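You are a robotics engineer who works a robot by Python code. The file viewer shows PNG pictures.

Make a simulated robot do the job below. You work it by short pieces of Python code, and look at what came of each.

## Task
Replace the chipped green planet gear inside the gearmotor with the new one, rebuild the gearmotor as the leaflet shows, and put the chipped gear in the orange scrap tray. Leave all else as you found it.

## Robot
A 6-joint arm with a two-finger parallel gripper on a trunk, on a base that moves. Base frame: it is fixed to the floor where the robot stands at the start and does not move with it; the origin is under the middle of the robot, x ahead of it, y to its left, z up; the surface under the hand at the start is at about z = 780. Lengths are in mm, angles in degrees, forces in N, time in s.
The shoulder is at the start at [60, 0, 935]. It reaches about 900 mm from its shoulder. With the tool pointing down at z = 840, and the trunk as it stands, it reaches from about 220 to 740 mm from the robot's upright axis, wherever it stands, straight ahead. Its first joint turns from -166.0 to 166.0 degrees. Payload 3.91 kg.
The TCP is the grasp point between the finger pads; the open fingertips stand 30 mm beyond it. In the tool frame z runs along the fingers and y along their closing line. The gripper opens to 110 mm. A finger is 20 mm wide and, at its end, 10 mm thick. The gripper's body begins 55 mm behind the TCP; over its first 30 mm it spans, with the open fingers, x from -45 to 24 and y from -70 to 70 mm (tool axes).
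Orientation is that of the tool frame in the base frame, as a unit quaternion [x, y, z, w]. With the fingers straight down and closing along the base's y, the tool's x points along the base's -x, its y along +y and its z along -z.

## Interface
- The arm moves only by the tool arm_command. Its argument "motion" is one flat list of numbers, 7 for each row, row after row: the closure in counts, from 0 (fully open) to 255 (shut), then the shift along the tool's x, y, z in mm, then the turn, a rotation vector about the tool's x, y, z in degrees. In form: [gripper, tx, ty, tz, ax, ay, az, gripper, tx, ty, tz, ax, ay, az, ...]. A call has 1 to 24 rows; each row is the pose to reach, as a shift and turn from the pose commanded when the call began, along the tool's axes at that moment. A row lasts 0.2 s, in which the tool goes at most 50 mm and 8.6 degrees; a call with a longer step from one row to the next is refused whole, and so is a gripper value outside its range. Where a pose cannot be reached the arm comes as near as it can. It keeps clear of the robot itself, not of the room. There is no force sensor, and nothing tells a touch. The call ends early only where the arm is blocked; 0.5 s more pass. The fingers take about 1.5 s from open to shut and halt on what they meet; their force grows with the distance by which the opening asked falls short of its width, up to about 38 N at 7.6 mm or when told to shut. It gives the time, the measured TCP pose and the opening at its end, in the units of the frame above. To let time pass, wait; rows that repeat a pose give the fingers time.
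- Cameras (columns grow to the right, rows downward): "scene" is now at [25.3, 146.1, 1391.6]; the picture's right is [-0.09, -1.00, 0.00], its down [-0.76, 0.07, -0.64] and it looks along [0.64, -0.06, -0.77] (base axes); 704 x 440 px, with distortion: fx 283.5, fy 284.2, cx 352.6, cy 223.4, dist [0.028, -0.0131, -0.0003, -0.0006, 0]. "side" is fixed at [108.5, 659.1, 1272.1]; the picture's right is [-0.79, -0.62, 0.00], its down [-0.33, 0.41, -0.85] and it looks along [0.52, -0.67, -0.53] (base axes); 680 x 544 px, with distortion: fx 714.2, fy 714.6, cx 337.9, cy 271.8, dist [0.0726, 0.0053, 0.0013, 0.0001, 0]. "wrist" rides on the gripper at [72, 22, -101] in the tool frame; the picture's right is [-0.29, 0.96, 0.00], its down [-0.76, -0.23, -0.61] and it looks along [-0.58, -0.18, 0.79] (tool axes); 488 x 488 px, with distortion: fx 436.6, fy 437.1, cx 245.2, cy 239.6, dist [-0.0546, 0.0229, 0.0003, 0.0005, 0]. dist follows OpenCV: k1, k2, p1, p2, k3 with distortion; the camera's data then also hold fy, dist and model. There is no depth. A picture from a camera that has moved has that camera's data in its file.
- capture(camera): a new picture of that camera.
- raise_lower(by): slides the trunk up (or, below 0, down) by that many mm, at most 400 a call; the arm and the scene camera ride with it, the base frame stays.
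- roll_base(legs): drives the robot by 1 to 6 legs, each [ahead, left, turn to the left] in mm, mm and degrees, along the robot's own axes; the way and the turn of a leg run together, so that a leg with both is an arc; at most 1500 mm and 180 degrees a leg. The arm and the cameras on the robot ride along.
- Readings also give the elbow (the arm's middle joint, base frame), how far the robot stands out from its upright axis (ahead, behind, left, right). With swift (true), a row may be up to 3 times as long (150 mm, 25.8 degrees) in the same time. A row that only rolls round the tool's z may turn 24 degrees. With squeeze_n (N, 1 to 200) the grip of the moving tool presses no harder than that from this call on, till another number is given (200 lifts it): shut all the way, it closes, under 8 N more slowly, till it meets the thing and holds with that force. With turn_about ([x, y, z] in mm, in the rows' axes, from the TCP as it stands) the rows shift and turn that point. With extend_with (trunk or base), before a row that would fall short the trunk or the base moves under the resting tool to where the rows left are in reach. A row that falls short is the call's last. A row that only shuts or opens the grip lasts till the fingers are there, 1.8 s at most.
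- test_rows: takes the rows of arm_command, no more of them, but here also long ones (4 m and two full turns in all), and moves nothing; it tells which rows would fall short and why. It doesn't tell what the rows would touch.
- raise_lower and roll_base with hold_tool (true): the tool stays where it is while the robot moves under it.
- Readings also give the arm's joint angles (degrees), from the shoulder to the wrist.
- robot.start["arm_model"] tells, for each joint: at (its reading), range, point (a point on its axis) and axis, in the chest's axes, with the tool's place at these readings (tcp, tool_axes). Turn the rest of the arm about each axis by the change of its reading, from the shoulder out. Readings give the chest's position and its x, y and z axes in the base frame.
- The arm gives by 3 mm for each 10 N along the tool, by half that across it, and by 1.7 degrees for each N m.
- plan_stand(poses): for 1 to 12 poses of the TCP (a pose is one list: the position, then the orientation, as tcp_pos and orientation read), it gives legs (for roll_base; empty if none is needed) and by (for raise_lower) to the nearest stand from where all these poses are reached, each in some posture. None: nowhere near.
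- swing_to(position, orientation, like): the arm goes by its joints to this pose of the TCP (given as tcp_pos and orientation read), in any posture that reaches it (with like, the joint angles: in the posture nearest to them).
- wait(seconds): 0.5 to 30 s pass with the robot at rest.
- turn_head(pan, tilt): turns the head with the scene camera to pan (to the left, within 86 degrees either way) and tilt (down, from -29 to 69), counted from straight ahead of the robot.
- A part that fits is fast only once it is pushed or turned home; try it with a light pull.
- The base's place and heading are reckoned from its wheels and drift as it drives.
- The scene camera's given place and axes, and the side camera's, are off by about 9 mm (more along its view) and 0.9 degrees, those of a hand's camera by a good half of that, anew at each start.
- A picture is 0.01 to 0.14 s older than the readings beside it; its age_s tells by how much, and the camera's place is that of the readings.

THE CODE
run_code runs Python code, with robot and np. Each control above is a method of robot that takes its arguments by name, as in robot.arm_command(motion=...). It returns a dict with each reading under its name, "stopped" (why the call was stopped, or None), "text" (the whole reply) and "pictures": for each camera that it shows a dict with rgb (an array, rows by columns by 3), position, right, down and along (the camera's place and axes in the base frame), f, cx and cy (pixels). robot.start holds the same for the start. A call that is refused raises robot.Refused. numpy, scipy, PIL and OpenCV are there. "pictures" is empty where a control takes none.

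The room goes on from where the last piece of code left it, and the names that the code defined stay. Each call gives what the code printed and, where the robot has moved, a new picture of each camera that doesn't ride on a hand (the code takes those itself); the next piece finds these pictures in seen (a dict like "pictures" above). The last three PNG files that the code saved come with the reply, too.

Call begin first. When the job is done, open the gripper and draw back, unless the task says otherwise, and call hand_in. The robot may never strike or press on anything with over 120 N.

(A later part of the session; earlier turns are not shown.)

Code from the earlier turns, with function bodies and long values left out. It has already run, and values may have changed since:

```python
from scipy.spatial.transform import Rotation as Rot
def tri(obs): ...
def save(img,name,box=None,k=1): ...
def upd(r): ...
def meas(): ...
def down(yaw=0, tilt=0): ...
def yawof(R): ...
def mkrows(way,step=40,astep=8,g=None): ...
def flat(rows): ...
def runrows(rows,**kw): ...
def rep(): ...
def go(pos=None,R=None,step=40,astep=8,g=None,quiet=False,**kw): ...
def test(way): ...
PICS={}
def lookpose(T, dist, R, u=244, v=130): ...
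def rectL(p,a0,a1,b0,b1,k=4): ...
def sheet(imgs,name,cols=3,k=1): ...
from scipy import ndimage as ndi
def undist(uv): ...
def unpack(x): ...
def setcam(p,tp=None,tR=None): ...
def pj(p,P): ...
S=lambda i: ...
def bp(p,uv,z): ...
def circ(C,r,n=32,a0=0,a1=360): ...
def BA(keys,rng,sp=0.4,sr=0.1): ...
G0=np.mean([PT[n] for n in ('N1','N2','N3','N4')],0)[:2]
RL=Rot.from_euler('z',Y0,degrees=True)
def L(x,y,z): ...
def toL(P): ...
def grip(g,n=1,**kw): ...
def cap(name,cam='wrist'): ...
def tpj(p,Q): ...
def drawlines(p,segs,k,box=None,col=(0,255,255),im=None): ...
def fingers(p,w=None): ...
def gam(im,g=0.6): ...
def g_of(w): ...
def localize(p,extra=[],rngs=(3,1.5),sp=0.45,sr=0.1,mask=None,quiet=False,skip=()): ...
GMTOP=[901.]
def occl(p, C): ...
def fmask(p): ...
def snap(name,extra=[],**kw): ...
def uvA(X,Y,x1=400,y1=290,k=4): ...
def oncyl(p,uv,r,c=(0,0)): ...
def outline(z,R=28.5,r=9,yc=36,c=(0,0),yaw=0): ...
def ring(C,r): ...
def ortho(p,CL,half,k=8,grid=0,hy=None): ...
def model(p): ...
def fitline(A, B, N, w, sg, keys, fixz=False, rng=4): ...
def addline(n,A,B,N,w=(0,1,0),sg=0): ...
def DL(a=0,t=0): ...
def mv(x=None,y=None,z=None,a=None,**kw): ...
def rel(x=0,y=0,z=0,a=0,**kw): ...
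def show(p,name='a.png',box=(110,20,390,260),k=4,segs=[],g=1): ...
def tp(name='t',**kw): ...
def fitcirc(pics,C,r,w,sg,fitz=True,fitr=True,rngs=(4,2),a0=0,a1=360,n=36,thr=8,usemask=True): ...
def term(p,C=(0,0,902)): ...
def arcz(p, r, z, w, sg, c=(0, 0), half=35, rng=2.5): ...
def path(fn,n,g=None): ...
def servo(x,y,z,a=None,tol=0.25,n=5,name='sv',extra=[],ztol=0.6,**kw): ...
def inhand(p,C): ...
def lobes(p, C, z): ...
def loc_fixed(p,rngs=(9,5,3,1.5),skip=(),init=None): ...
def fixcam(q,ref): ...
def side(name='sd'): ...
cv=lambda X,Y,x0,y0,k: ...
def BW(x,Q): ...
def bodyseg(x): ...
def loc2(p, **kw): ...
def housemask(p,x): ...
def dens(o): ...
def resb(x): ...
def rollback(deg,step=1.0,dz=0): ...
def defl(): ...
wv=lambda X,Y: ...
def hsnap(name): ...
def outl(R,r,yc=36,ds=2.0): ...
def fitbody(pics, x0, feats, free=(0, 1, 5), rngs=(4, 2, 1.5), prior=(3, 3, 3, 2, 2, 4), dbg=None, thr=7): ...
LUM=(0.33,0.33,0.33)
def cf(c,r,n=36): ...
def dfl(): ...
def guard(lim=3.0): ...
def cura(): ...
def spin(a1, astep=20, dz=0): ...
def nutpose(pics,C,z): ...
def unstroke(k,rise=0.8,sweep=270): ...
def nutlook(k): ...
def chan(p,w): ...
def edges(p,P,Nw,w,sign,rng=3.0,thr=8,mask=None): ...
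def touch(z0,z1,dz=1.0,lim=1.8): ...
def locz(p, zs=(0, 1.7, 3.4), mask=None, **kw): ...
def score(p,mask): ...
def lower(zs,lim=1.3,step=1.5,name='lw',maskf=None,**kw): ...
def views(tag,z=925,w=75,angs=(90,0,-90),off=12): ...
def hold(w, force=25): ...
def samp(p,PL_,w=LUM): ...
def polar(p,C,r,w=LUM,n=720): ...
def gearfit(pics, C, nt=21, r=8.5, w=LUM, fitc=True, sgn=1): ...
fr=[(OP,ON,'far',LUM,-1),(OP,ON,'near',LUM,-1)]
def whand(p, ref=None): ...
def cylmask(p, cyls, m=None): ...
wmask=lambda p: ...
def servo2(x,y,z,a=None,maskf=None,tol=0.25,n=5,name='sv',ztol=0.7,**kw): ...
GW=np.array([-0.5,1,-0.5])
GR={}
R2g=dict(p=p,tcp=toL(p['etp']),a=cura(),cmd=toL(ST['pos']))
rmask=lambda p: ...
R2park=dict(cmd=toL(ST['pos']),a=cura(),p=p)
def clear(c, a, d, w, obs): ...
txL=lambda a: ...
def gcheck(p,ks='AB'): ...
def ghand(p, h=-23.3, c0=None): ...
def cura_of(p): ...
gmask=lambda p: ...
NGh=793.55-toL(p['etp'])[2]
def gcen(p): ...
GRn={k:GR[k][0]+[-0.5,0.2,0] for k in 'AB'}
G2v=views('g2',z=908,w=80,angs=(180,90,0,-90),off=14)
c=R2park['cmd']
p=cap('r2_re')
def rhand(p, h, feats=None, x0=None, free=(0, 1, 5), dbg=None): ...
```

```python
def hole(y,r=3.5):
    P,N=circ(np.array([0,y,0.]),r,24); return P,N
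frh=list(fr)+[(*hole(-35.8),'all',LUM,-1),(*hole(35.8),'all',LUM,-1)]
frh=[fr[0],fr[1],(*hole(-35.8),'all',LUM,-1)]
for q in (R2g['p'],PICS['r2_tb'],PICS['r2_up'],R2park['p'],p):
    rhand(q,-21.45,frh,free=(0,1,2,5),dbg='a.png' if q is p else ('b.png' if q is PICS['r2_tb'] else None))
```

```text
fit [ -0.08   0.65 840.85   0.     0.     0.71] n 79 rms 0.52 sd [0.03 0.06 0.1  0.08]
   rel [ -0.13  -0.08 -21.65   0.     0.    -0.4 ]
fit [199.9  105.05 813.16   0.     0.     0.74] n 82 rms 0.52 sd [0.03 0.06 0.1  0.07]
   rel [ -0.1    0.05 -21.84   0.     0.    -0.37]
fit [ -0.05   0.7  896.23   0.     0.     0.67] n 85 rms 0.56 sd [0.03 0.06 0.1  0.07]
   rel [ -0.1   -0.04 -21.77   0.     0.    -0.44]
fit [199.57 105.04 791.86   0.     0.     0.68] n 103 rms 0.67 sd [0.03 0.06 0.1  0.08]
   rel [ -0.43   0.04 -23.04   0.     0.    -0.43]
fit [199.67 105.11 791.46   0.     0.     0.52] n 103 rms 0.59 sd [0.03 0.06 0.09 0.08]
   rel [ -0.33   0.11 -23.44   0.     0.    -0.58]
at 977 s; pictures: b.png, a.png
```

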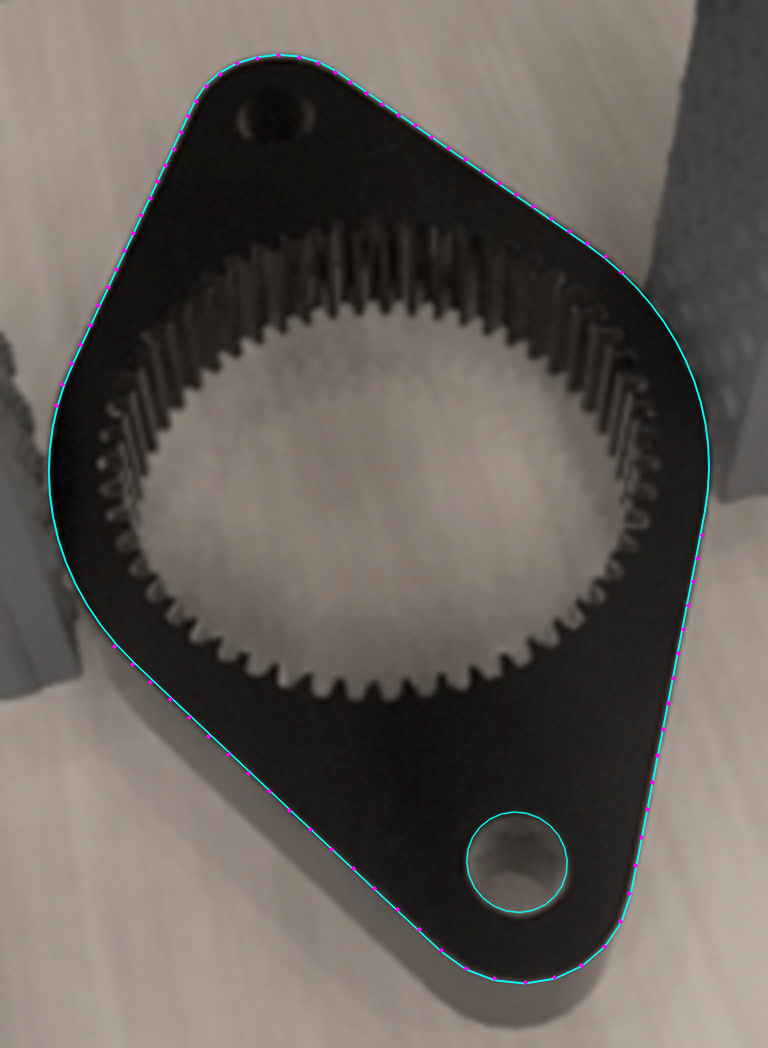

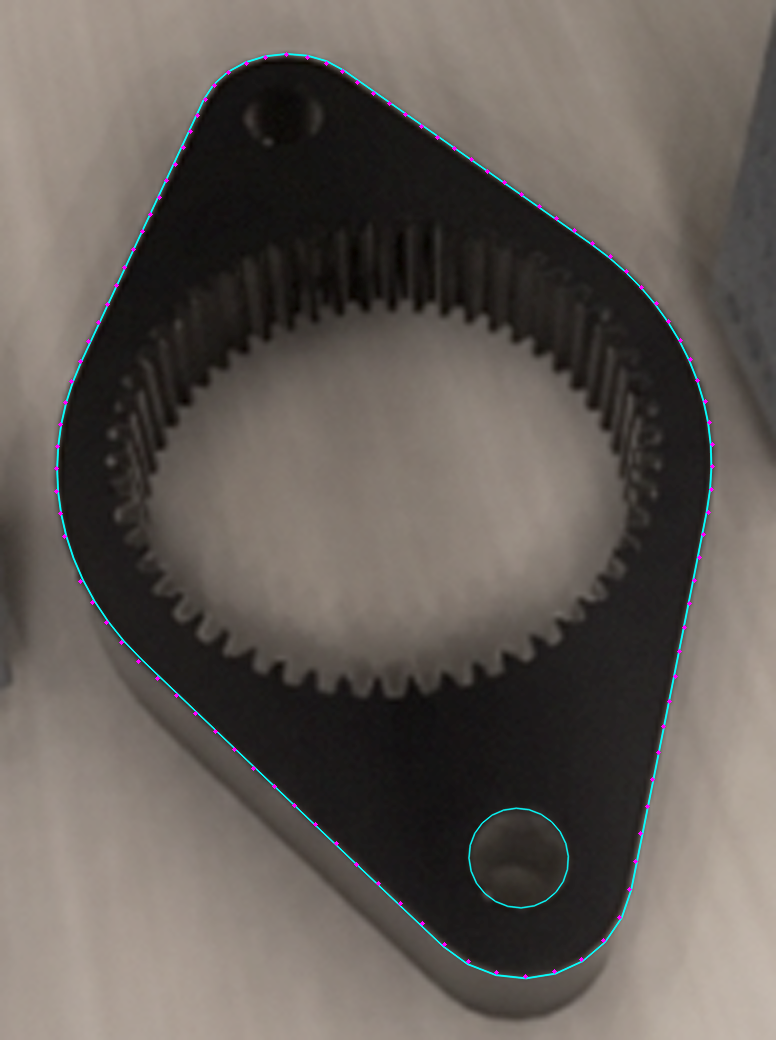

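```python
rel(-0.3,0,-1.5,step=1.5,quiet=True)
print(grip(g_of(57),squeeze_n=7)); print(grip(g_of(51),n=3,squeeze_n=7)); print(hold(53.4,24))
mv(z=830,step=4,quiet=True); mv(z=916,step=15,quiet=True); mv(0,0.3,916,step=20,quiet=True); upd(robot.wait(seconds=0.5)); q=cap('r2_in')
RO=rhand(q,-21.7,frh,free=(0,1,2,5))
def studs(p,z=870.5):
    o=[]
    for c in ((-0.6,36.1),(0.5,-35.5)):
        o.append(gam(ortho(p,(c[0],c[1],z),6,30,grid=2),0.8))
    return o
TG=np.array([-0.15,0.3]); ya=0.88
zc=870.5+13.45-RO[2]; print('contact z',zc)
p=servo2(TG[0]-RO[0],TG[1]-RO[1],zc+2.5,90+ya-RO[5],maskf=rmask,step=3)
show(p,'a.png',box=(100,0,400,280),k=4,g=0.7)
s=side(); save(gam(s['rgb'][270:400,335:465],0.7),'b.png',None,7)
```

```text
58.5
53.9
53.0
fit [ -0.12   0.29 893.91   0.     0.     0.46] n 88 rms 0.61 sd [0.03 0.06 0.1  0.08]
   rel [ -0.12  -0.01 -22.09   0.     0.    -0.64]
contact z 906.0402485228676
servo 4 tcpL [  0.18   0.32 908.63] cmd [ -0.23   0.5  909.01] drot [-0.08  0.   -0.18]
at 992 s; pictures: scene, side, a.png, b.png
```

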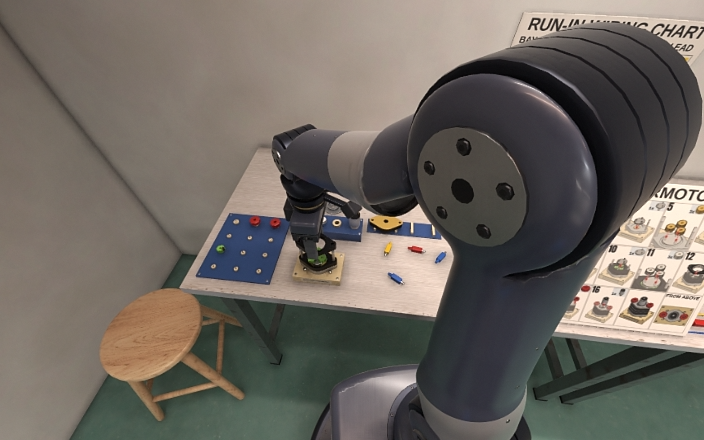

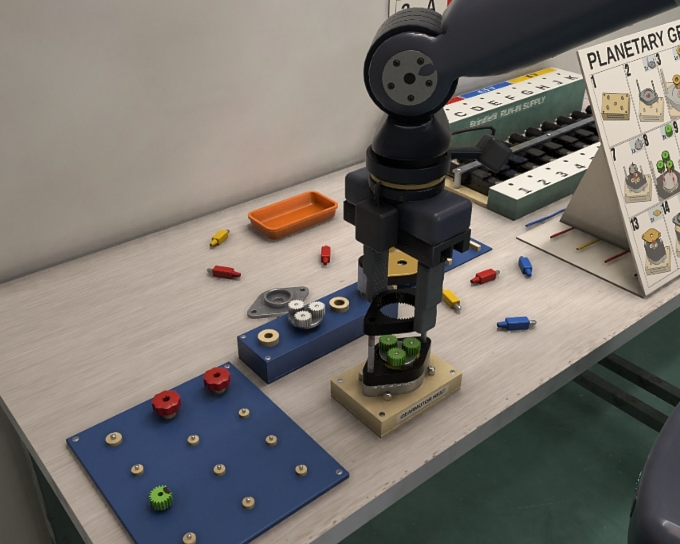

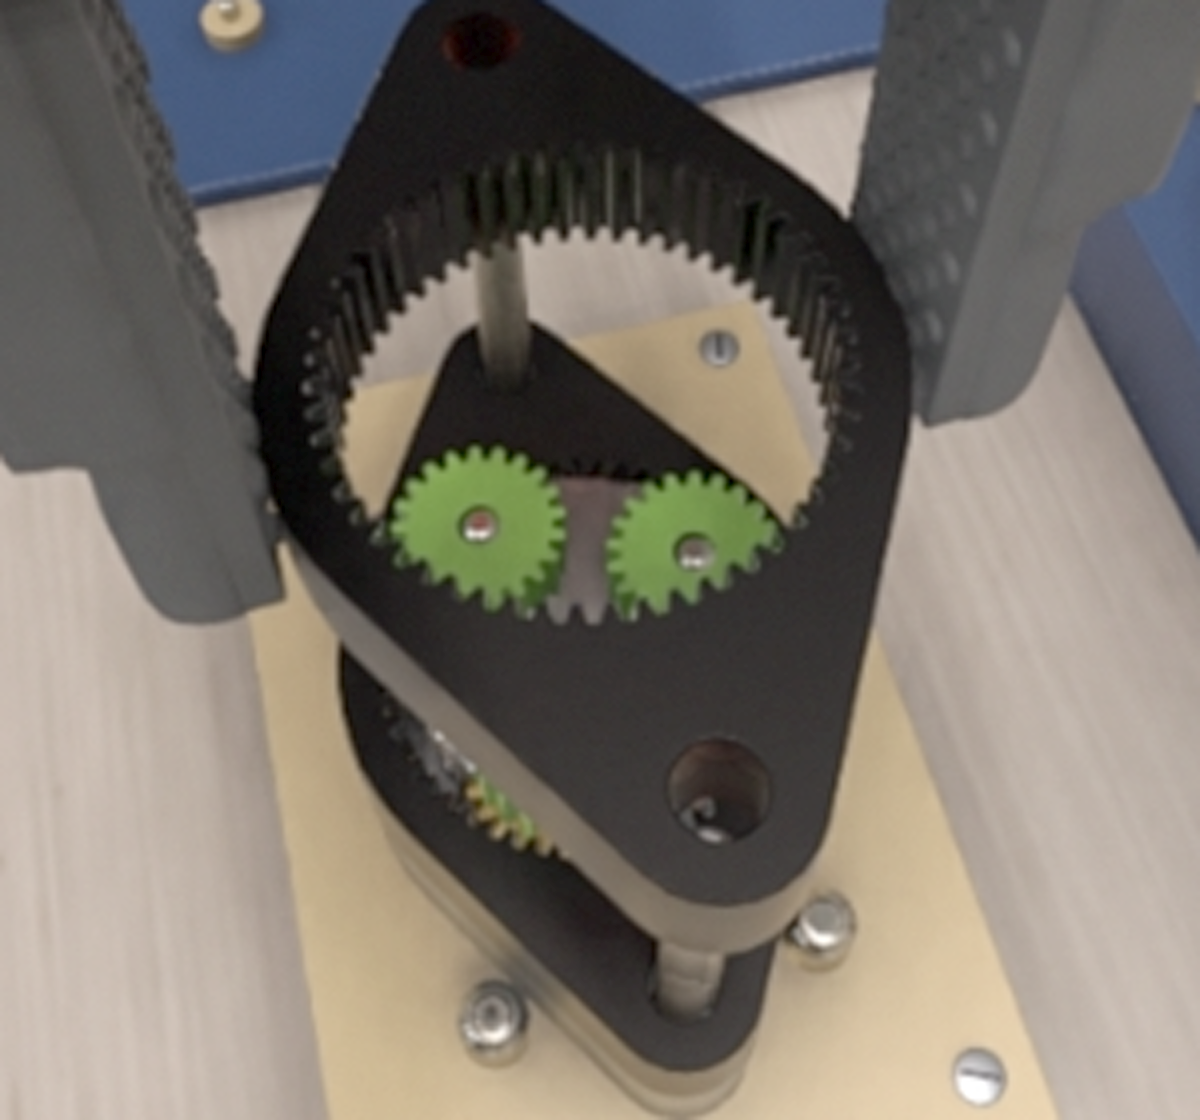

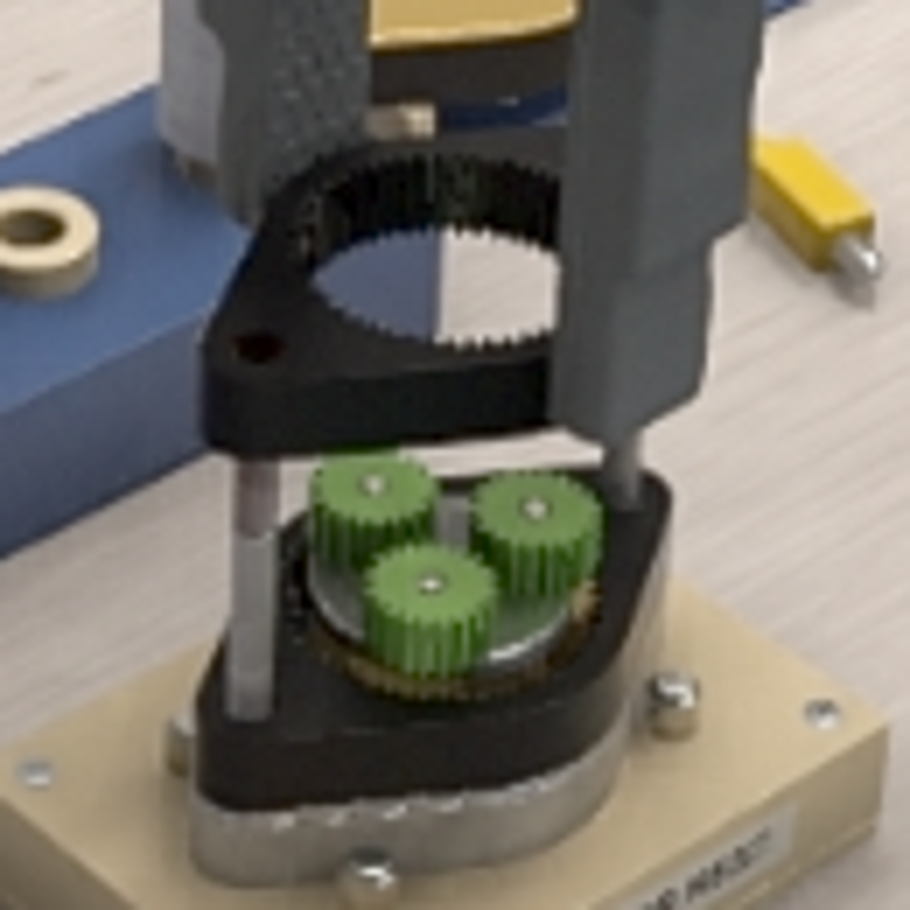

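```python
def down_checked(zs,maskf,hf=None,lim=0.9,step=1.5):
    for z in zs:
        p=lower([z],maskf=maskf,lim=lim,step=step)
        bad=toL(p['etp'])[2]-z>lim
        if hf: bad|=hf(p)
        if bad: print('HALT'); return p,False
    return p,True
import io,contextlib
def rh(p,ref=None,feats=None):
    ref=RO if ref is None else ref
    with contextlib.redirect_stdout(io.StringIO()): o=rhand(p,ref[2],feats or frh,free=(0,1,2,5))
    d=o-ref; print('    in-hand change',d[[0,1,2,5]]); return abs(d[2])>1.2 or np.hypot(d[0],d[1])>1.0
p,ok=down_checked([906,904.5,903,900,894,886,879,877],rmask,rh)
show(p,'a.png',box=(100,0,400,280),k=4,g=0.7)
```

```text
z 906.0 tcpL [ -0.34   0.2  905.6 ] dz -0.40 (meas -1.1) w 53.0 sc 84 drot [-0.06  0.08 -0.19]
    in-hand change [ 0.    0.05 -0.03 -0.01]
 z 904.5 tcpL [ -0.1   -0.03 904.04] dz -0.46 (meas -0.2) w 53.0 sc 85 drot [-0.07  0.04 -0.18]
    in-hand change [-0.    0.04 -0.01  0.01]
 z 903.0 tcpL [ -0.17   0.19 902.15] dz -0.85 (meas -0.7) w 53.0 sc 84 drot [-0.06  0.03 -0.18]
    in-hand change [-0.    0.04 -0.03  0.03]
 z 900.0 tcpL [  0.09   0.39 899.39] dz -0.61 (meas -1.4) w 53.0 sc 81 drot [-0.06  0.06 -0.19]
    in-hand change [-0.    0.03 -0.03  0.01]
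 z 894.0 tcpL [ -0.12   0.42 893.62] dz -0.38 (meas -1.2) w 53.0 sc 51 drot [ 0.   -0.01 -0.06]
    in-hand change [-0.01  0.02 -0.01 -0.03]
 z 886.0 tcpL [  0.31   0.   885.79] dz -0.21 (meas -0.2) w 53.0 sc 31 drot [-0.02 -0.02 -0.04]
    in-hand change [-0.01  0.04  0.05  0.02]
 z 879.0 tcpL [ -0.3    0.48 878.71] dz -0.29 (meas -1.2) w 53.0 sc 34 drot [ 0.    0.   -0.04]
    in-hand change [-0.01  0.02  0.06  0.01]
 z 877.0 tcpL [ -0.56  -0.07 876.53] dz -0.47 (meas -1.5) w 53.0 sc 35 drot [-0.02  0.02 -0.03]
    in-hand change [-0.01  0.04  0.05 -0.01]
at 1003 s; pictures: scene, side, a.png
```

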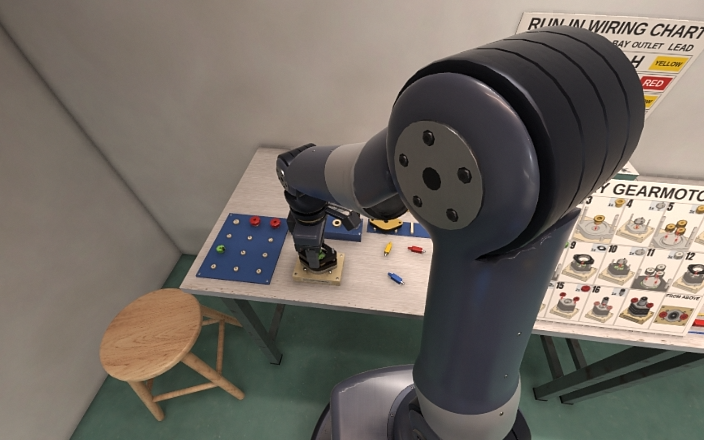

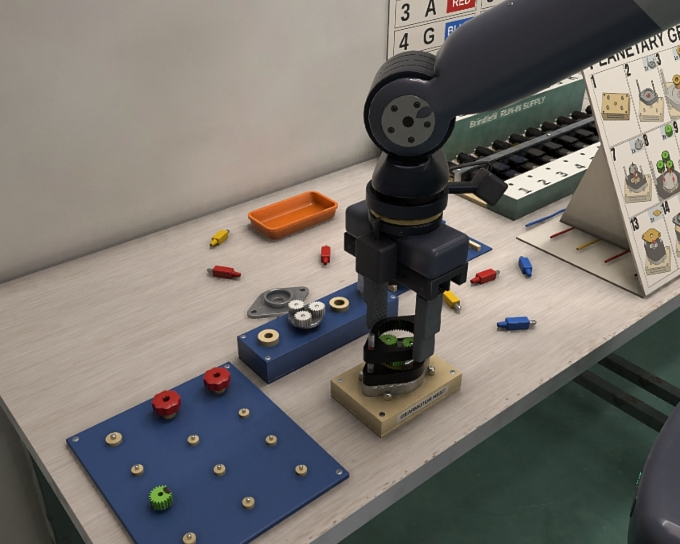

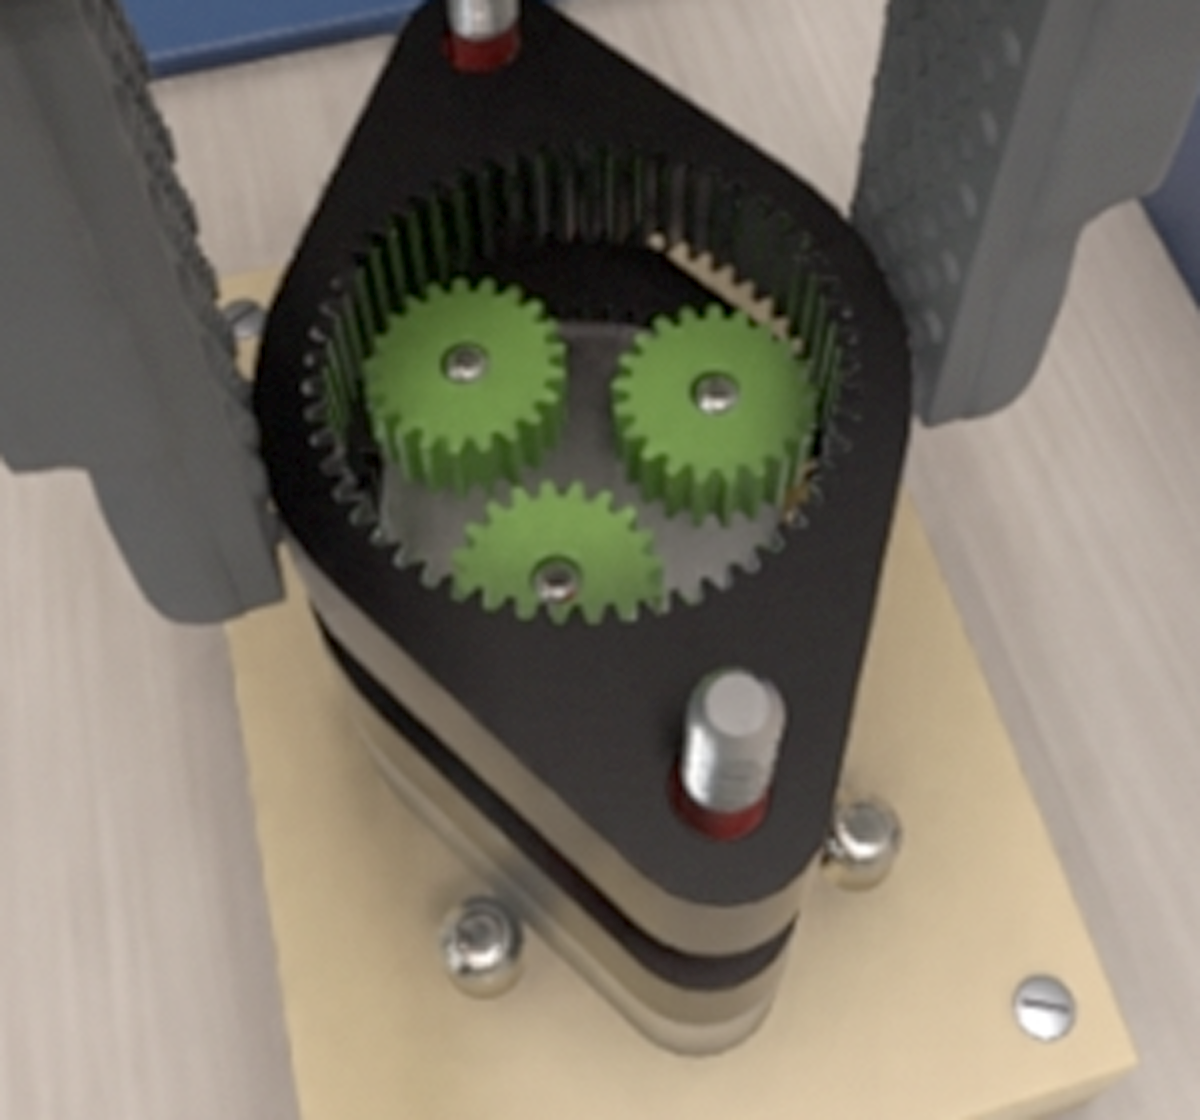

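```python
p,ok=down_checked([875.5,874,872,869,866,864,863],rmask,rh)
show(p,'a.png',box=(100,0,400,280),k=4,g=0.7)
s=side(); save(gam(s['rgb'][270:400,335:465],0.7),'b.png',None,7)
```

```text
z 875.5 tcpL [ -0.09   0.08 875.48] dz -0.02 (meas 0.3) w 53.0 sc 33 drot [-0.02 -0.   -0.04]
    in-hand change [-0.01  0.02  0.06  0.03]
 z 874.0 tcpL [ -0.12   0.23 873.5 ] dz -0.50 (meas -1.3) w 53.0 sc 34 drot [-0.01  0.   -0.03]
    in-hand change [-0.01 -0.    0.1   0.03]
 z 872.0 tcpL [ -0.32   0.63 871.59] dz -0.41 (meas 0.7) w 53.0 sc 35 drot [ 0.01  0.   -0.03]
    in-hand change [-0.01  0.02  0.06  0.04]
 z 869.0 tcpL [ -0.49   0.19 868.47] dz -0.53 (meas 0.1) w 53.0 sc 37 drot [-0.    0.01 -0.04]
    in-hand change [-0.01 -0.01  0.08  0.  ]
 z 866.0 tcpL [  0.32  -0.17 865.58] dz -0.42 (meas -0.0) w 53.0 sc 32 drot [-0.02 -0.01 -0.04]
    in-hand change [-0.02 -0.02  0.08  0.06]
 z 864.0 tcpL [ -0.16   0.33 863.52] dz -0.48 (meas -0.3) w 53.0 sc 33 drot [-0.    0.   -0.02]
    in-hand change [-0.02  0.02  0.06  0.03]
 z 863.0 tcpL [ -0.54   0.05 862.88] dz -0.12 (meas 0.2) w 53.0 sc 40 drot [-0.    0.01 -0.06]
    in-hand change [-0.01  0.    0.05  0.06]
at 1011 s; pictures: scene, side, a.png, b.png
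```

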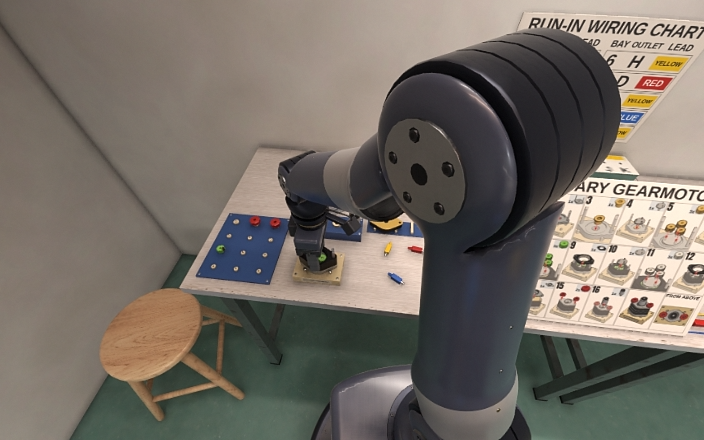

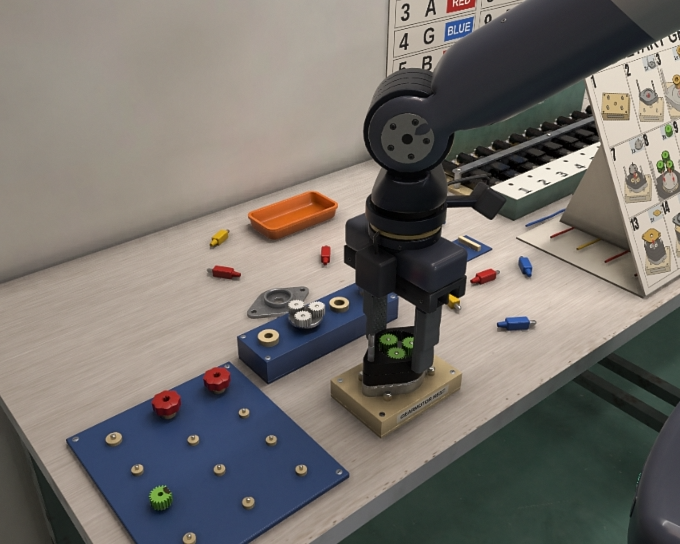

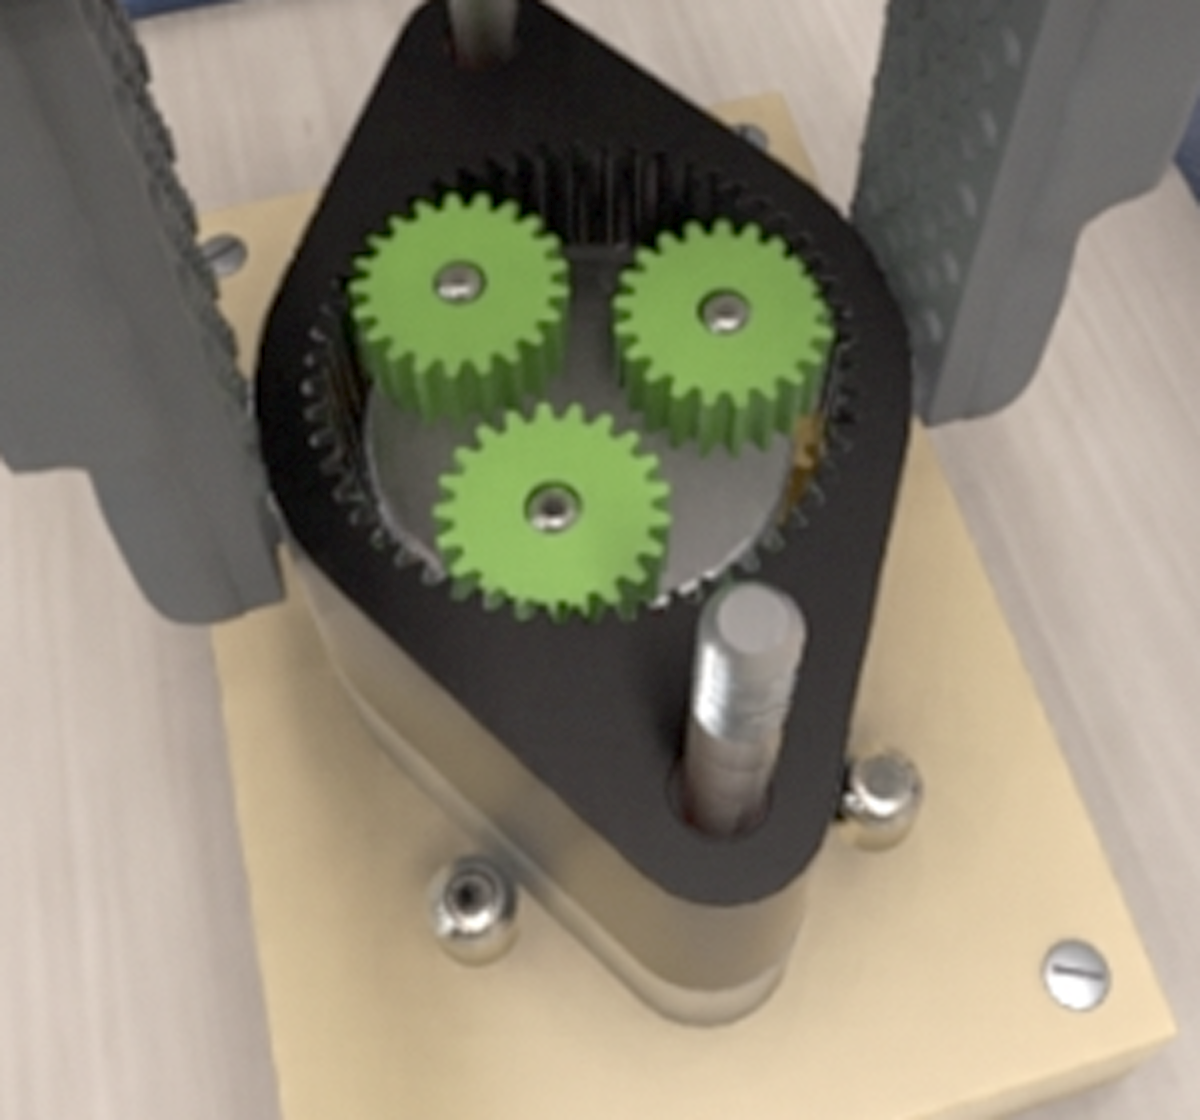

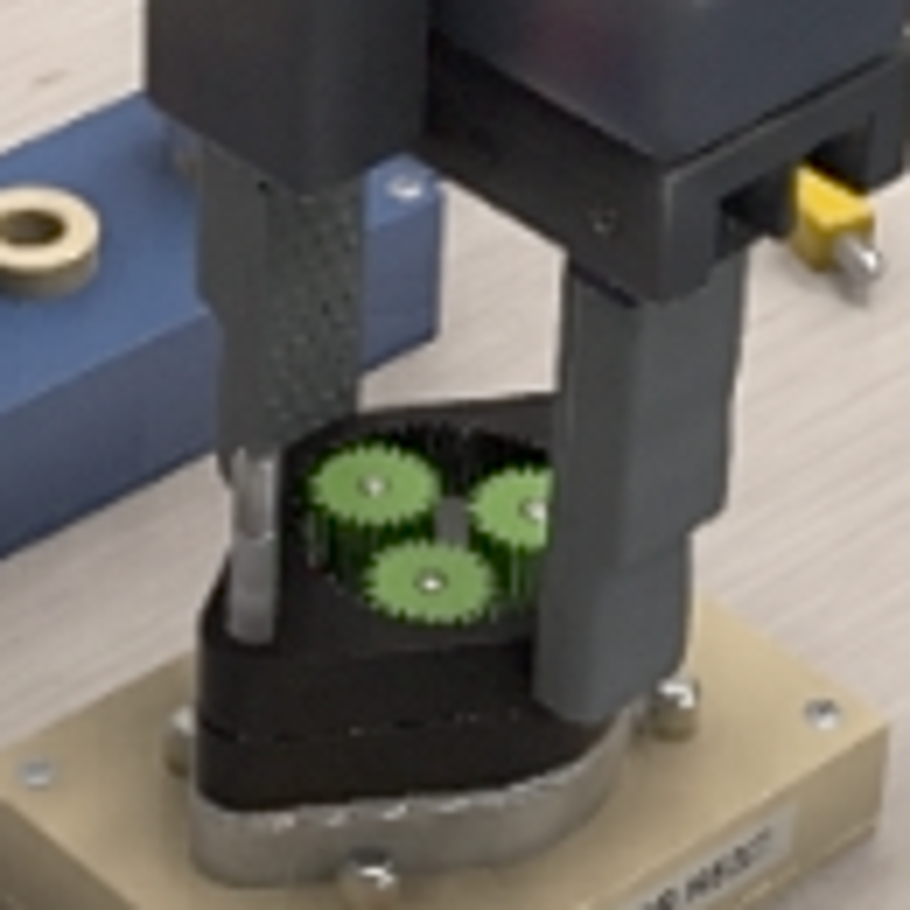

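```python
print(grip(g_of(66),n=2)); mv(z=885,step=5,quiet=True); GMTOP[0]=841
G3v=views('g3',z=908,w=80,angs=(90,0,-90),off=14)
R2=fitbody(G3v,[-0.36,0.2,841,0,0,1.0],fr[:1],free=(0,1,2,5))
for k in 'ABC': GR[k]=gearfit(G3v,GR[k][0],w=GW); print(k,GR[k])
GC=np.mean([GR[k][0] for k in 'ABC'],0); print('green carrier',GC)
spin(0); grip(g_of(60)); WV=[]
for a in (0,75,165):
    u=txL(a); spin(a); mv(119.8-12*u[0],23.9-12*u[1],908,step=25,quiet=True); mv(z=900,quiet=True); WV.append(snap('wv_%d'%a)); mv(z=908,quiet=True)
sheet([gam(ortho(q,(119.8,23.9,829.2),26,11),1) for q in WV],'a.png',cols=3)
for k,c in dict(A=(132.66,26.87),B=(116.36,11.44),C=(110.45,33.01)).items():
    print(k,fitcirc(WV,np.r_[c,829.2],2.1,LUM,-1,rngs=(3,1.5),n=24),gearfit(WV,np.r_[c,829.2]))
```

```text
65.9
fit [ -0.45  -0.07 841.04   0.     0.     1.  ] n 163 rms 0.52 sd [0.03 0.05 0.05 0.1 ]
A (array([ 12.01,   2.12, 840.5 ]), np.float64(4.719040183682924), np.float64(0.9431616202142487))
B (array([ -6.09, -11.49, 840.5 ]), np.float64(12.439652188454112), np.float64(0.9159650760177273))
C (array([ -8.68,  10.62, 840.5 ]), np.float64(13.795590694181014), np.float64(0.9327320947234685))
green carrier [ -0.92   0.42 840.5 ]
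loc: tcpL [107.96  23.52 899.23] dL [ 0.16 -0.38 -0.77] drot [-0.04 -0.01  0.05] sd [0.14 0.14 0.11] rms 0.49 87 B3 C3 K1 K2 K4 r 
loc: tcpL [116.18  12.19 899.52] dL [-0.51 -0.12 -0.48] drot [-0.15  0.15  0.01] sd [0.11 0.1  0.13] rms 0.59 143 B3 C1 C3 K1 N1 n+x n+y 
loc: tcpL [131.38  20.48 899.23] dL [-0.01 -0.32 -0.77] drot [-0.2   0.17  0.2 ] sd [0.11 0.06 0.14] rms 0.56 131 B3 C3 K1 N1 P10 n+x n+y n-y 
A (array([131.73,  26.34, 828.66,   2.29]), 72, np.float64(0.41)) (array([132.59,  27.21, 829.2 ]), np.float64(7.770563208531166), np.float64(0.7003712682626311))
B (array([115.19,  11.18, 828.69,   2.26]), 71, np.float64(0.29)) (array([116.4 ,  11.64, 829.2 ]), np.float64(5.78246825635587), np.float64(0.7483383156203054))
C (array([110.59,  33.24, 828.62,   2.27]), 71, np.float64(0.35)) (array([110.61,  33.09, 829.2 ]), np.float64(16.805502467157854), np.float64(0.8952065172425704))
at 1035 s; pictures: scene, side, a.png
```

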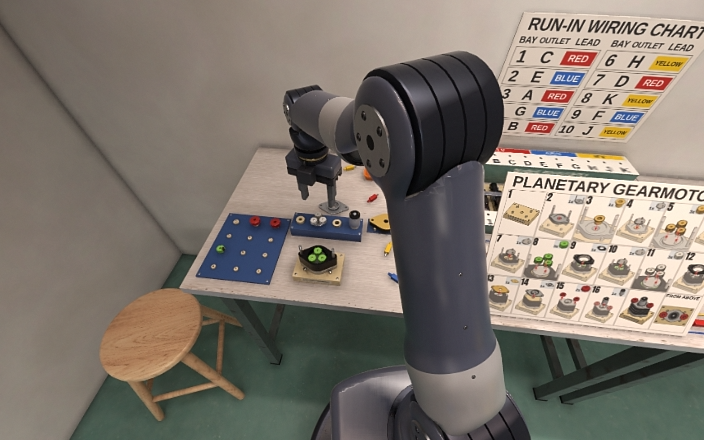

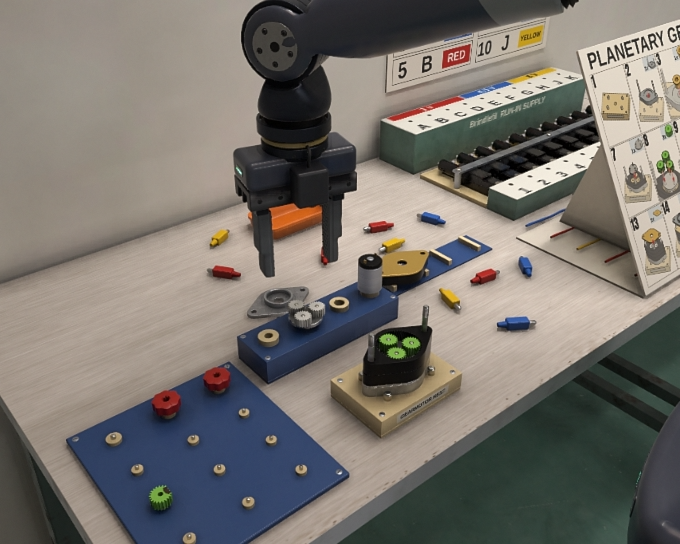

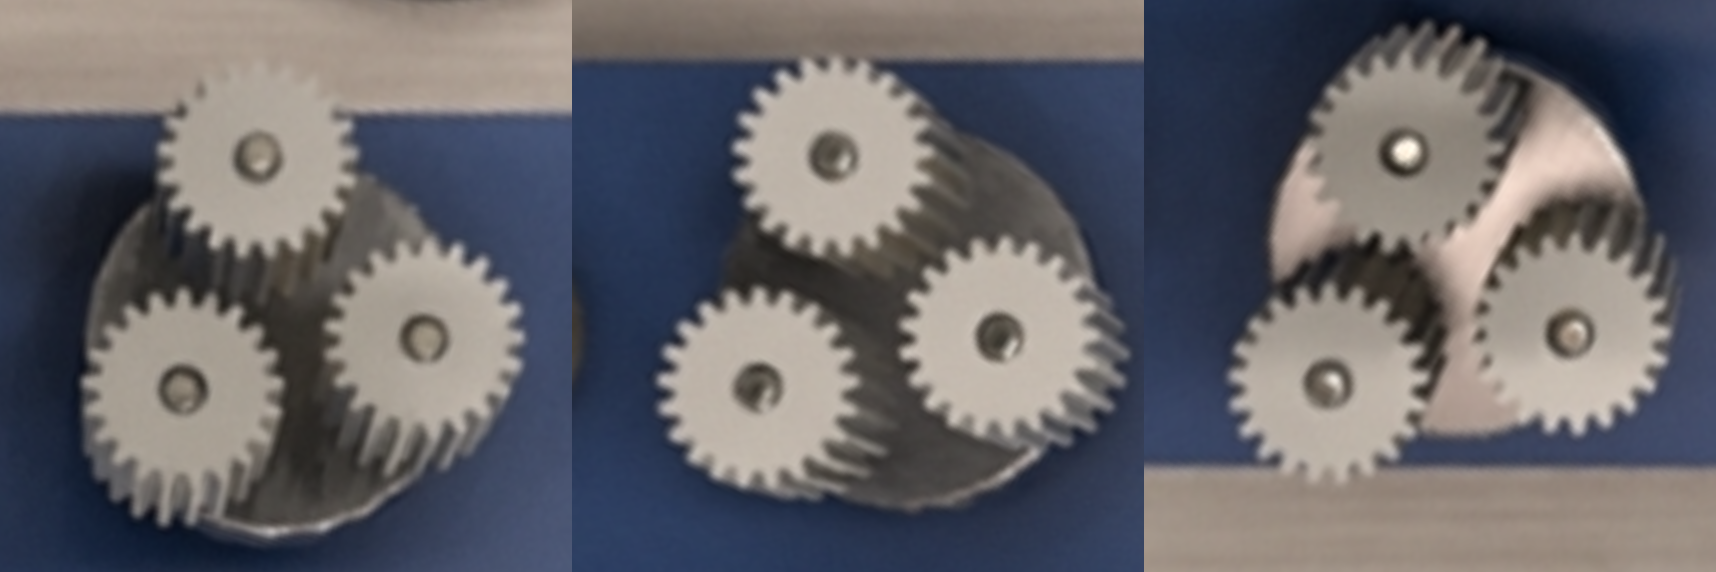

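```python
WB=dict(A=np.array([131.73,26.34,828.65]),B=np.array([115.19,11.18,828.65]),C=np.array([110.59,33.24,828.65]))
def bores(pics,W,z=None,fitz=False):
    o={}
    for k in 'ABC':
        c=W[k].copy()
        if z is not None: c[2]=z
        o[k]=fitcirc(pics,c,2.27,LUM,-1,rngs=(4,2,1.5),n=24,fitz=fitz,fitr=False,usemask=False)[0][:3]
    cen=np.mean([o[k] for k in 'ABC'],0); an=np.mean([(np.degrees(np.arctan2(*(o[k]-cen)[1::-1]))-b+180)%360-180 for k,b in zip('ABC',(0,-120,120))])
    return o,cen,an
spin(71.9); grip(g_of(48)); T=(WB['A']+WB['C'])[:2]/2
mv(T[0],T[1],908,quiet=True); p=servo2(T[0],T[1],864,71.9,maskf=None,step=12,n=3)
mv(z=849.6,step=4,quiet=True); upd(robot.wait(seconds=0.5)); p=cap('w2a'); localize(p,mask=wmask(p)); print(bores([p],WB))
print(grip(g_of(43),squeeze_n=7)); print(grip(g_of(36),n=4,squeeze_n=7)); print(grip(g_of(35),n=3,squeeze_n=20))
upd(robot.wait(seconds=0.5)); p=cap('w2b'); localize(p,mask=wmask(p)); o,cen,an=bores([p],WB); print(o,cen,an)
WHh=828.65-toL(p['etp'])[2]; WREL={k:o[k]-toL(p['etp']) for k in 'ABC'}
def whand2(p):
    q=dict(p); setcam(q,p['cpos'],p['cR']); c=toL(p['cpos']); R=Rot.from_euler('z',cura_of(p)-71.9,degrees=True)
    o,cen,an=bores([q],{k:c+R.apply(WREL[k]) for k in 'ABC'}); print('    in hand',cen-c,'ang %.1f'%an,'w',p['w']); return cen-c,an
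whand2(p); i0=show(p,None,box=(100,0,400,260),k=3)
mv(z=854,step=1.5,quiet=True); q=snap('w2c',quiet=True); whand2(q)
mv(z=866,step=2.5,quiet=True); q=snap('w2d',quiet=True); whand2(q)
sheet([i0,show(q,None,box=(100,0,400,260),k=3)],'a.png',cols=2)
```

```text
servo 2 tcpL [120.96  29.41 864.05] cmd [121.46  30.35 863.99] drot [ 0.24  0.19 -0.11]
loc: tcpL [121.61  30.   849.61] dL [ 0.15 -0.35  0.01] drot [ 0.01  0.08 -0.16] sd [0.06 0.05 0.08] rms 0.64 99 C1 C3 K1 n+x 
({'A': array([131.75,  26.54, 828.65]), 'B': array([115.18,  11.34, 828.65]), 'C': array([110.54,  33.37, 828.65])}, array([119.16,  23.75, 828.65]), np.float64(12.191757753984007))
43.8
37.4
37.4
loc: tcpL [121.86  30.35 849.22] dL [ 0.4   0.01 -0.38] drot [-0.07  0.02 -0.02] sd [0.08 0.06 0.13] rms 0.70 55 C3 K1 n+x 
{'A': array([132.34,  27.31, 828.65]), 'B': array([115.69,  10.77, 828.65]), 'C': array([110.75,  32.24, 828.65])} [119.59  23.44 828.65] 14.969028192003492
    in hand [ -1.81  -6.93 -20.57] ang 17.0 w 37.4
    in hand [ -1.82  -7.16 -20.57] ang 17.8 w 37.4
    in hand [ -2.26  -7.03 -20.57] ang 16.0 w 37.4
at 1049 s; pictures: scene, side, a.png
```

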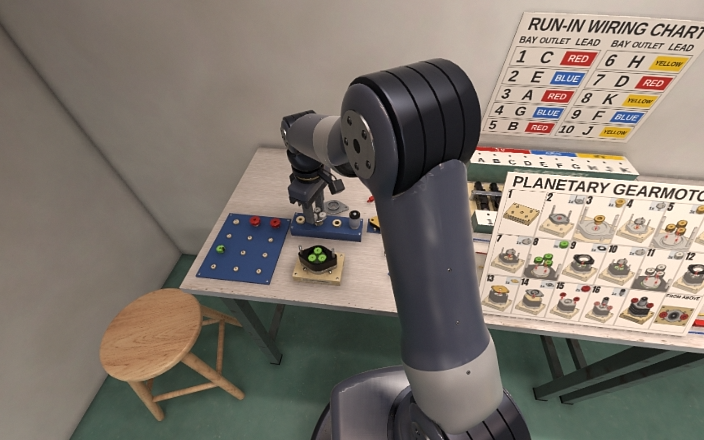

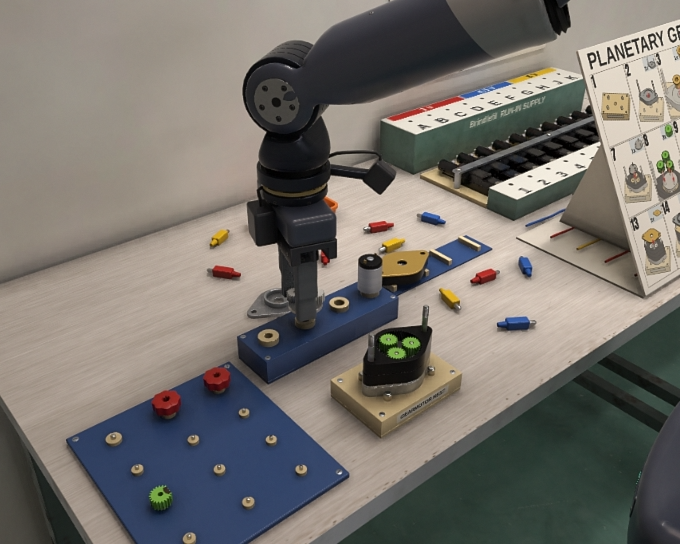

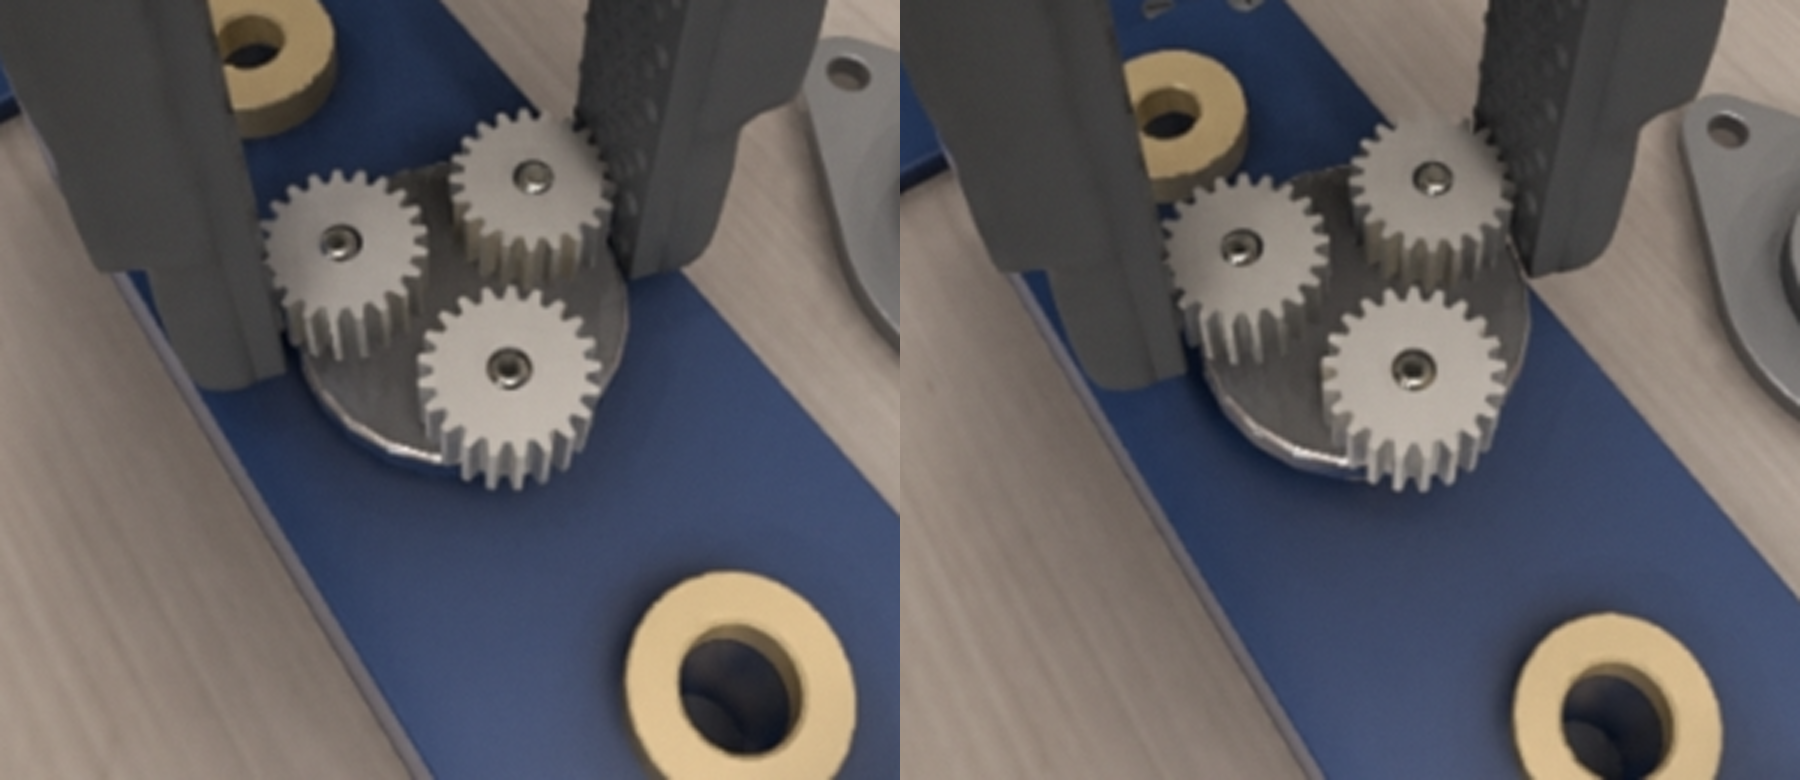

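```python
def bores2(q,cen0,an0,rad=13.05):
    # coarse search of the three-bore pattern by template, then edges
    best=None; t=np.linspace(0,2*np.pi,16,endpoint=False); im=ndi.gaussian_filter(q['rgb'].astype(float)@np.array(LUM),0.6)
    def val(P): 
        uv=pj(q,P@RL.as_matrix().T+np.r_[G0,0]); return ndi.map_coordinates(im,[uv[...,1],uv[...,0]],order=1,mode='nearest')
    o={}
    g=np.arange(-3.5,3.51,0.25); X,Y=np.meshgrid(g,g); X=X.ravel(); Y=Y.ravel()
    for k,b in zip('ABC',(0,-120,120)):
        c=cen0+np.r_[rad*txL(an0+b),0]
        ring=lambda r: val(np.stack([c[0]+X[:,None]+r*np.cos(t),c[1]+Y[:,None]+r*np.sin(t),c[2]+0*X[:,None]+0*t],-1))
        sc=(ring(2.8)-ring(1.85)).mean(1)-ring(2.8).std(1); j=sc.argmax(); o[k]=c+[X[j],Y[j],0]
    return bores([q],o)
WA=[20.,np.array([-1.8,-7,-20.6])]
def whand2(p):
    q=dict(p); setcam(q,p['cpos'],p['cR']); c=toL(p['cpos']); a=cura_of(p); R=Rot.from_euler('z',a-71.9,degrees=True)
    o,cen,an=bores2(q,c+R.apply(WA[1]),WA[0]+a-71.9); print('    in hand',cen-c,'ang %.1f'%an,'radii',[round(float(np.linalg.norm(o[k]-cen)),2) for k in 'ABC'],'w',p['w']); return cen-c,an
for n in ('w2b','w2c','w2d'): whand2(PICS[n])
for i in range(2):
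    upd(robot.wait(seconds=1.5)); q=cap('w2e'); whand2(q)
show(q,'a.png',box=(130,20,370,220),k=5)
```

```text
in hand [ -1.8   -6.92 -20.6 ] ang 17.0 radii [12.89, 13.1, 12.83] w 37.4
    in hand [ -1.81  -7.15 -20.6 ] ang 17.8 radii [12.85, 13.06, 12.83] w 37.4
    in hand [ -1.82  -7.25 -20.6 ] ang 18.1 radii [12.86, 13.07, 12.85] w 37.4
    in hand [ -1.82  -7.27 -20.6 ] ang 18.2 radii [12.85, 13.06, 12.84] w 37.4
    in hand [ -1.82  -7.26 -20.6 ] ang 18.2 radii [12.85, 13.05, 12.85] w 37.4
at 1052 s; pictures: scene, side, a.png
```

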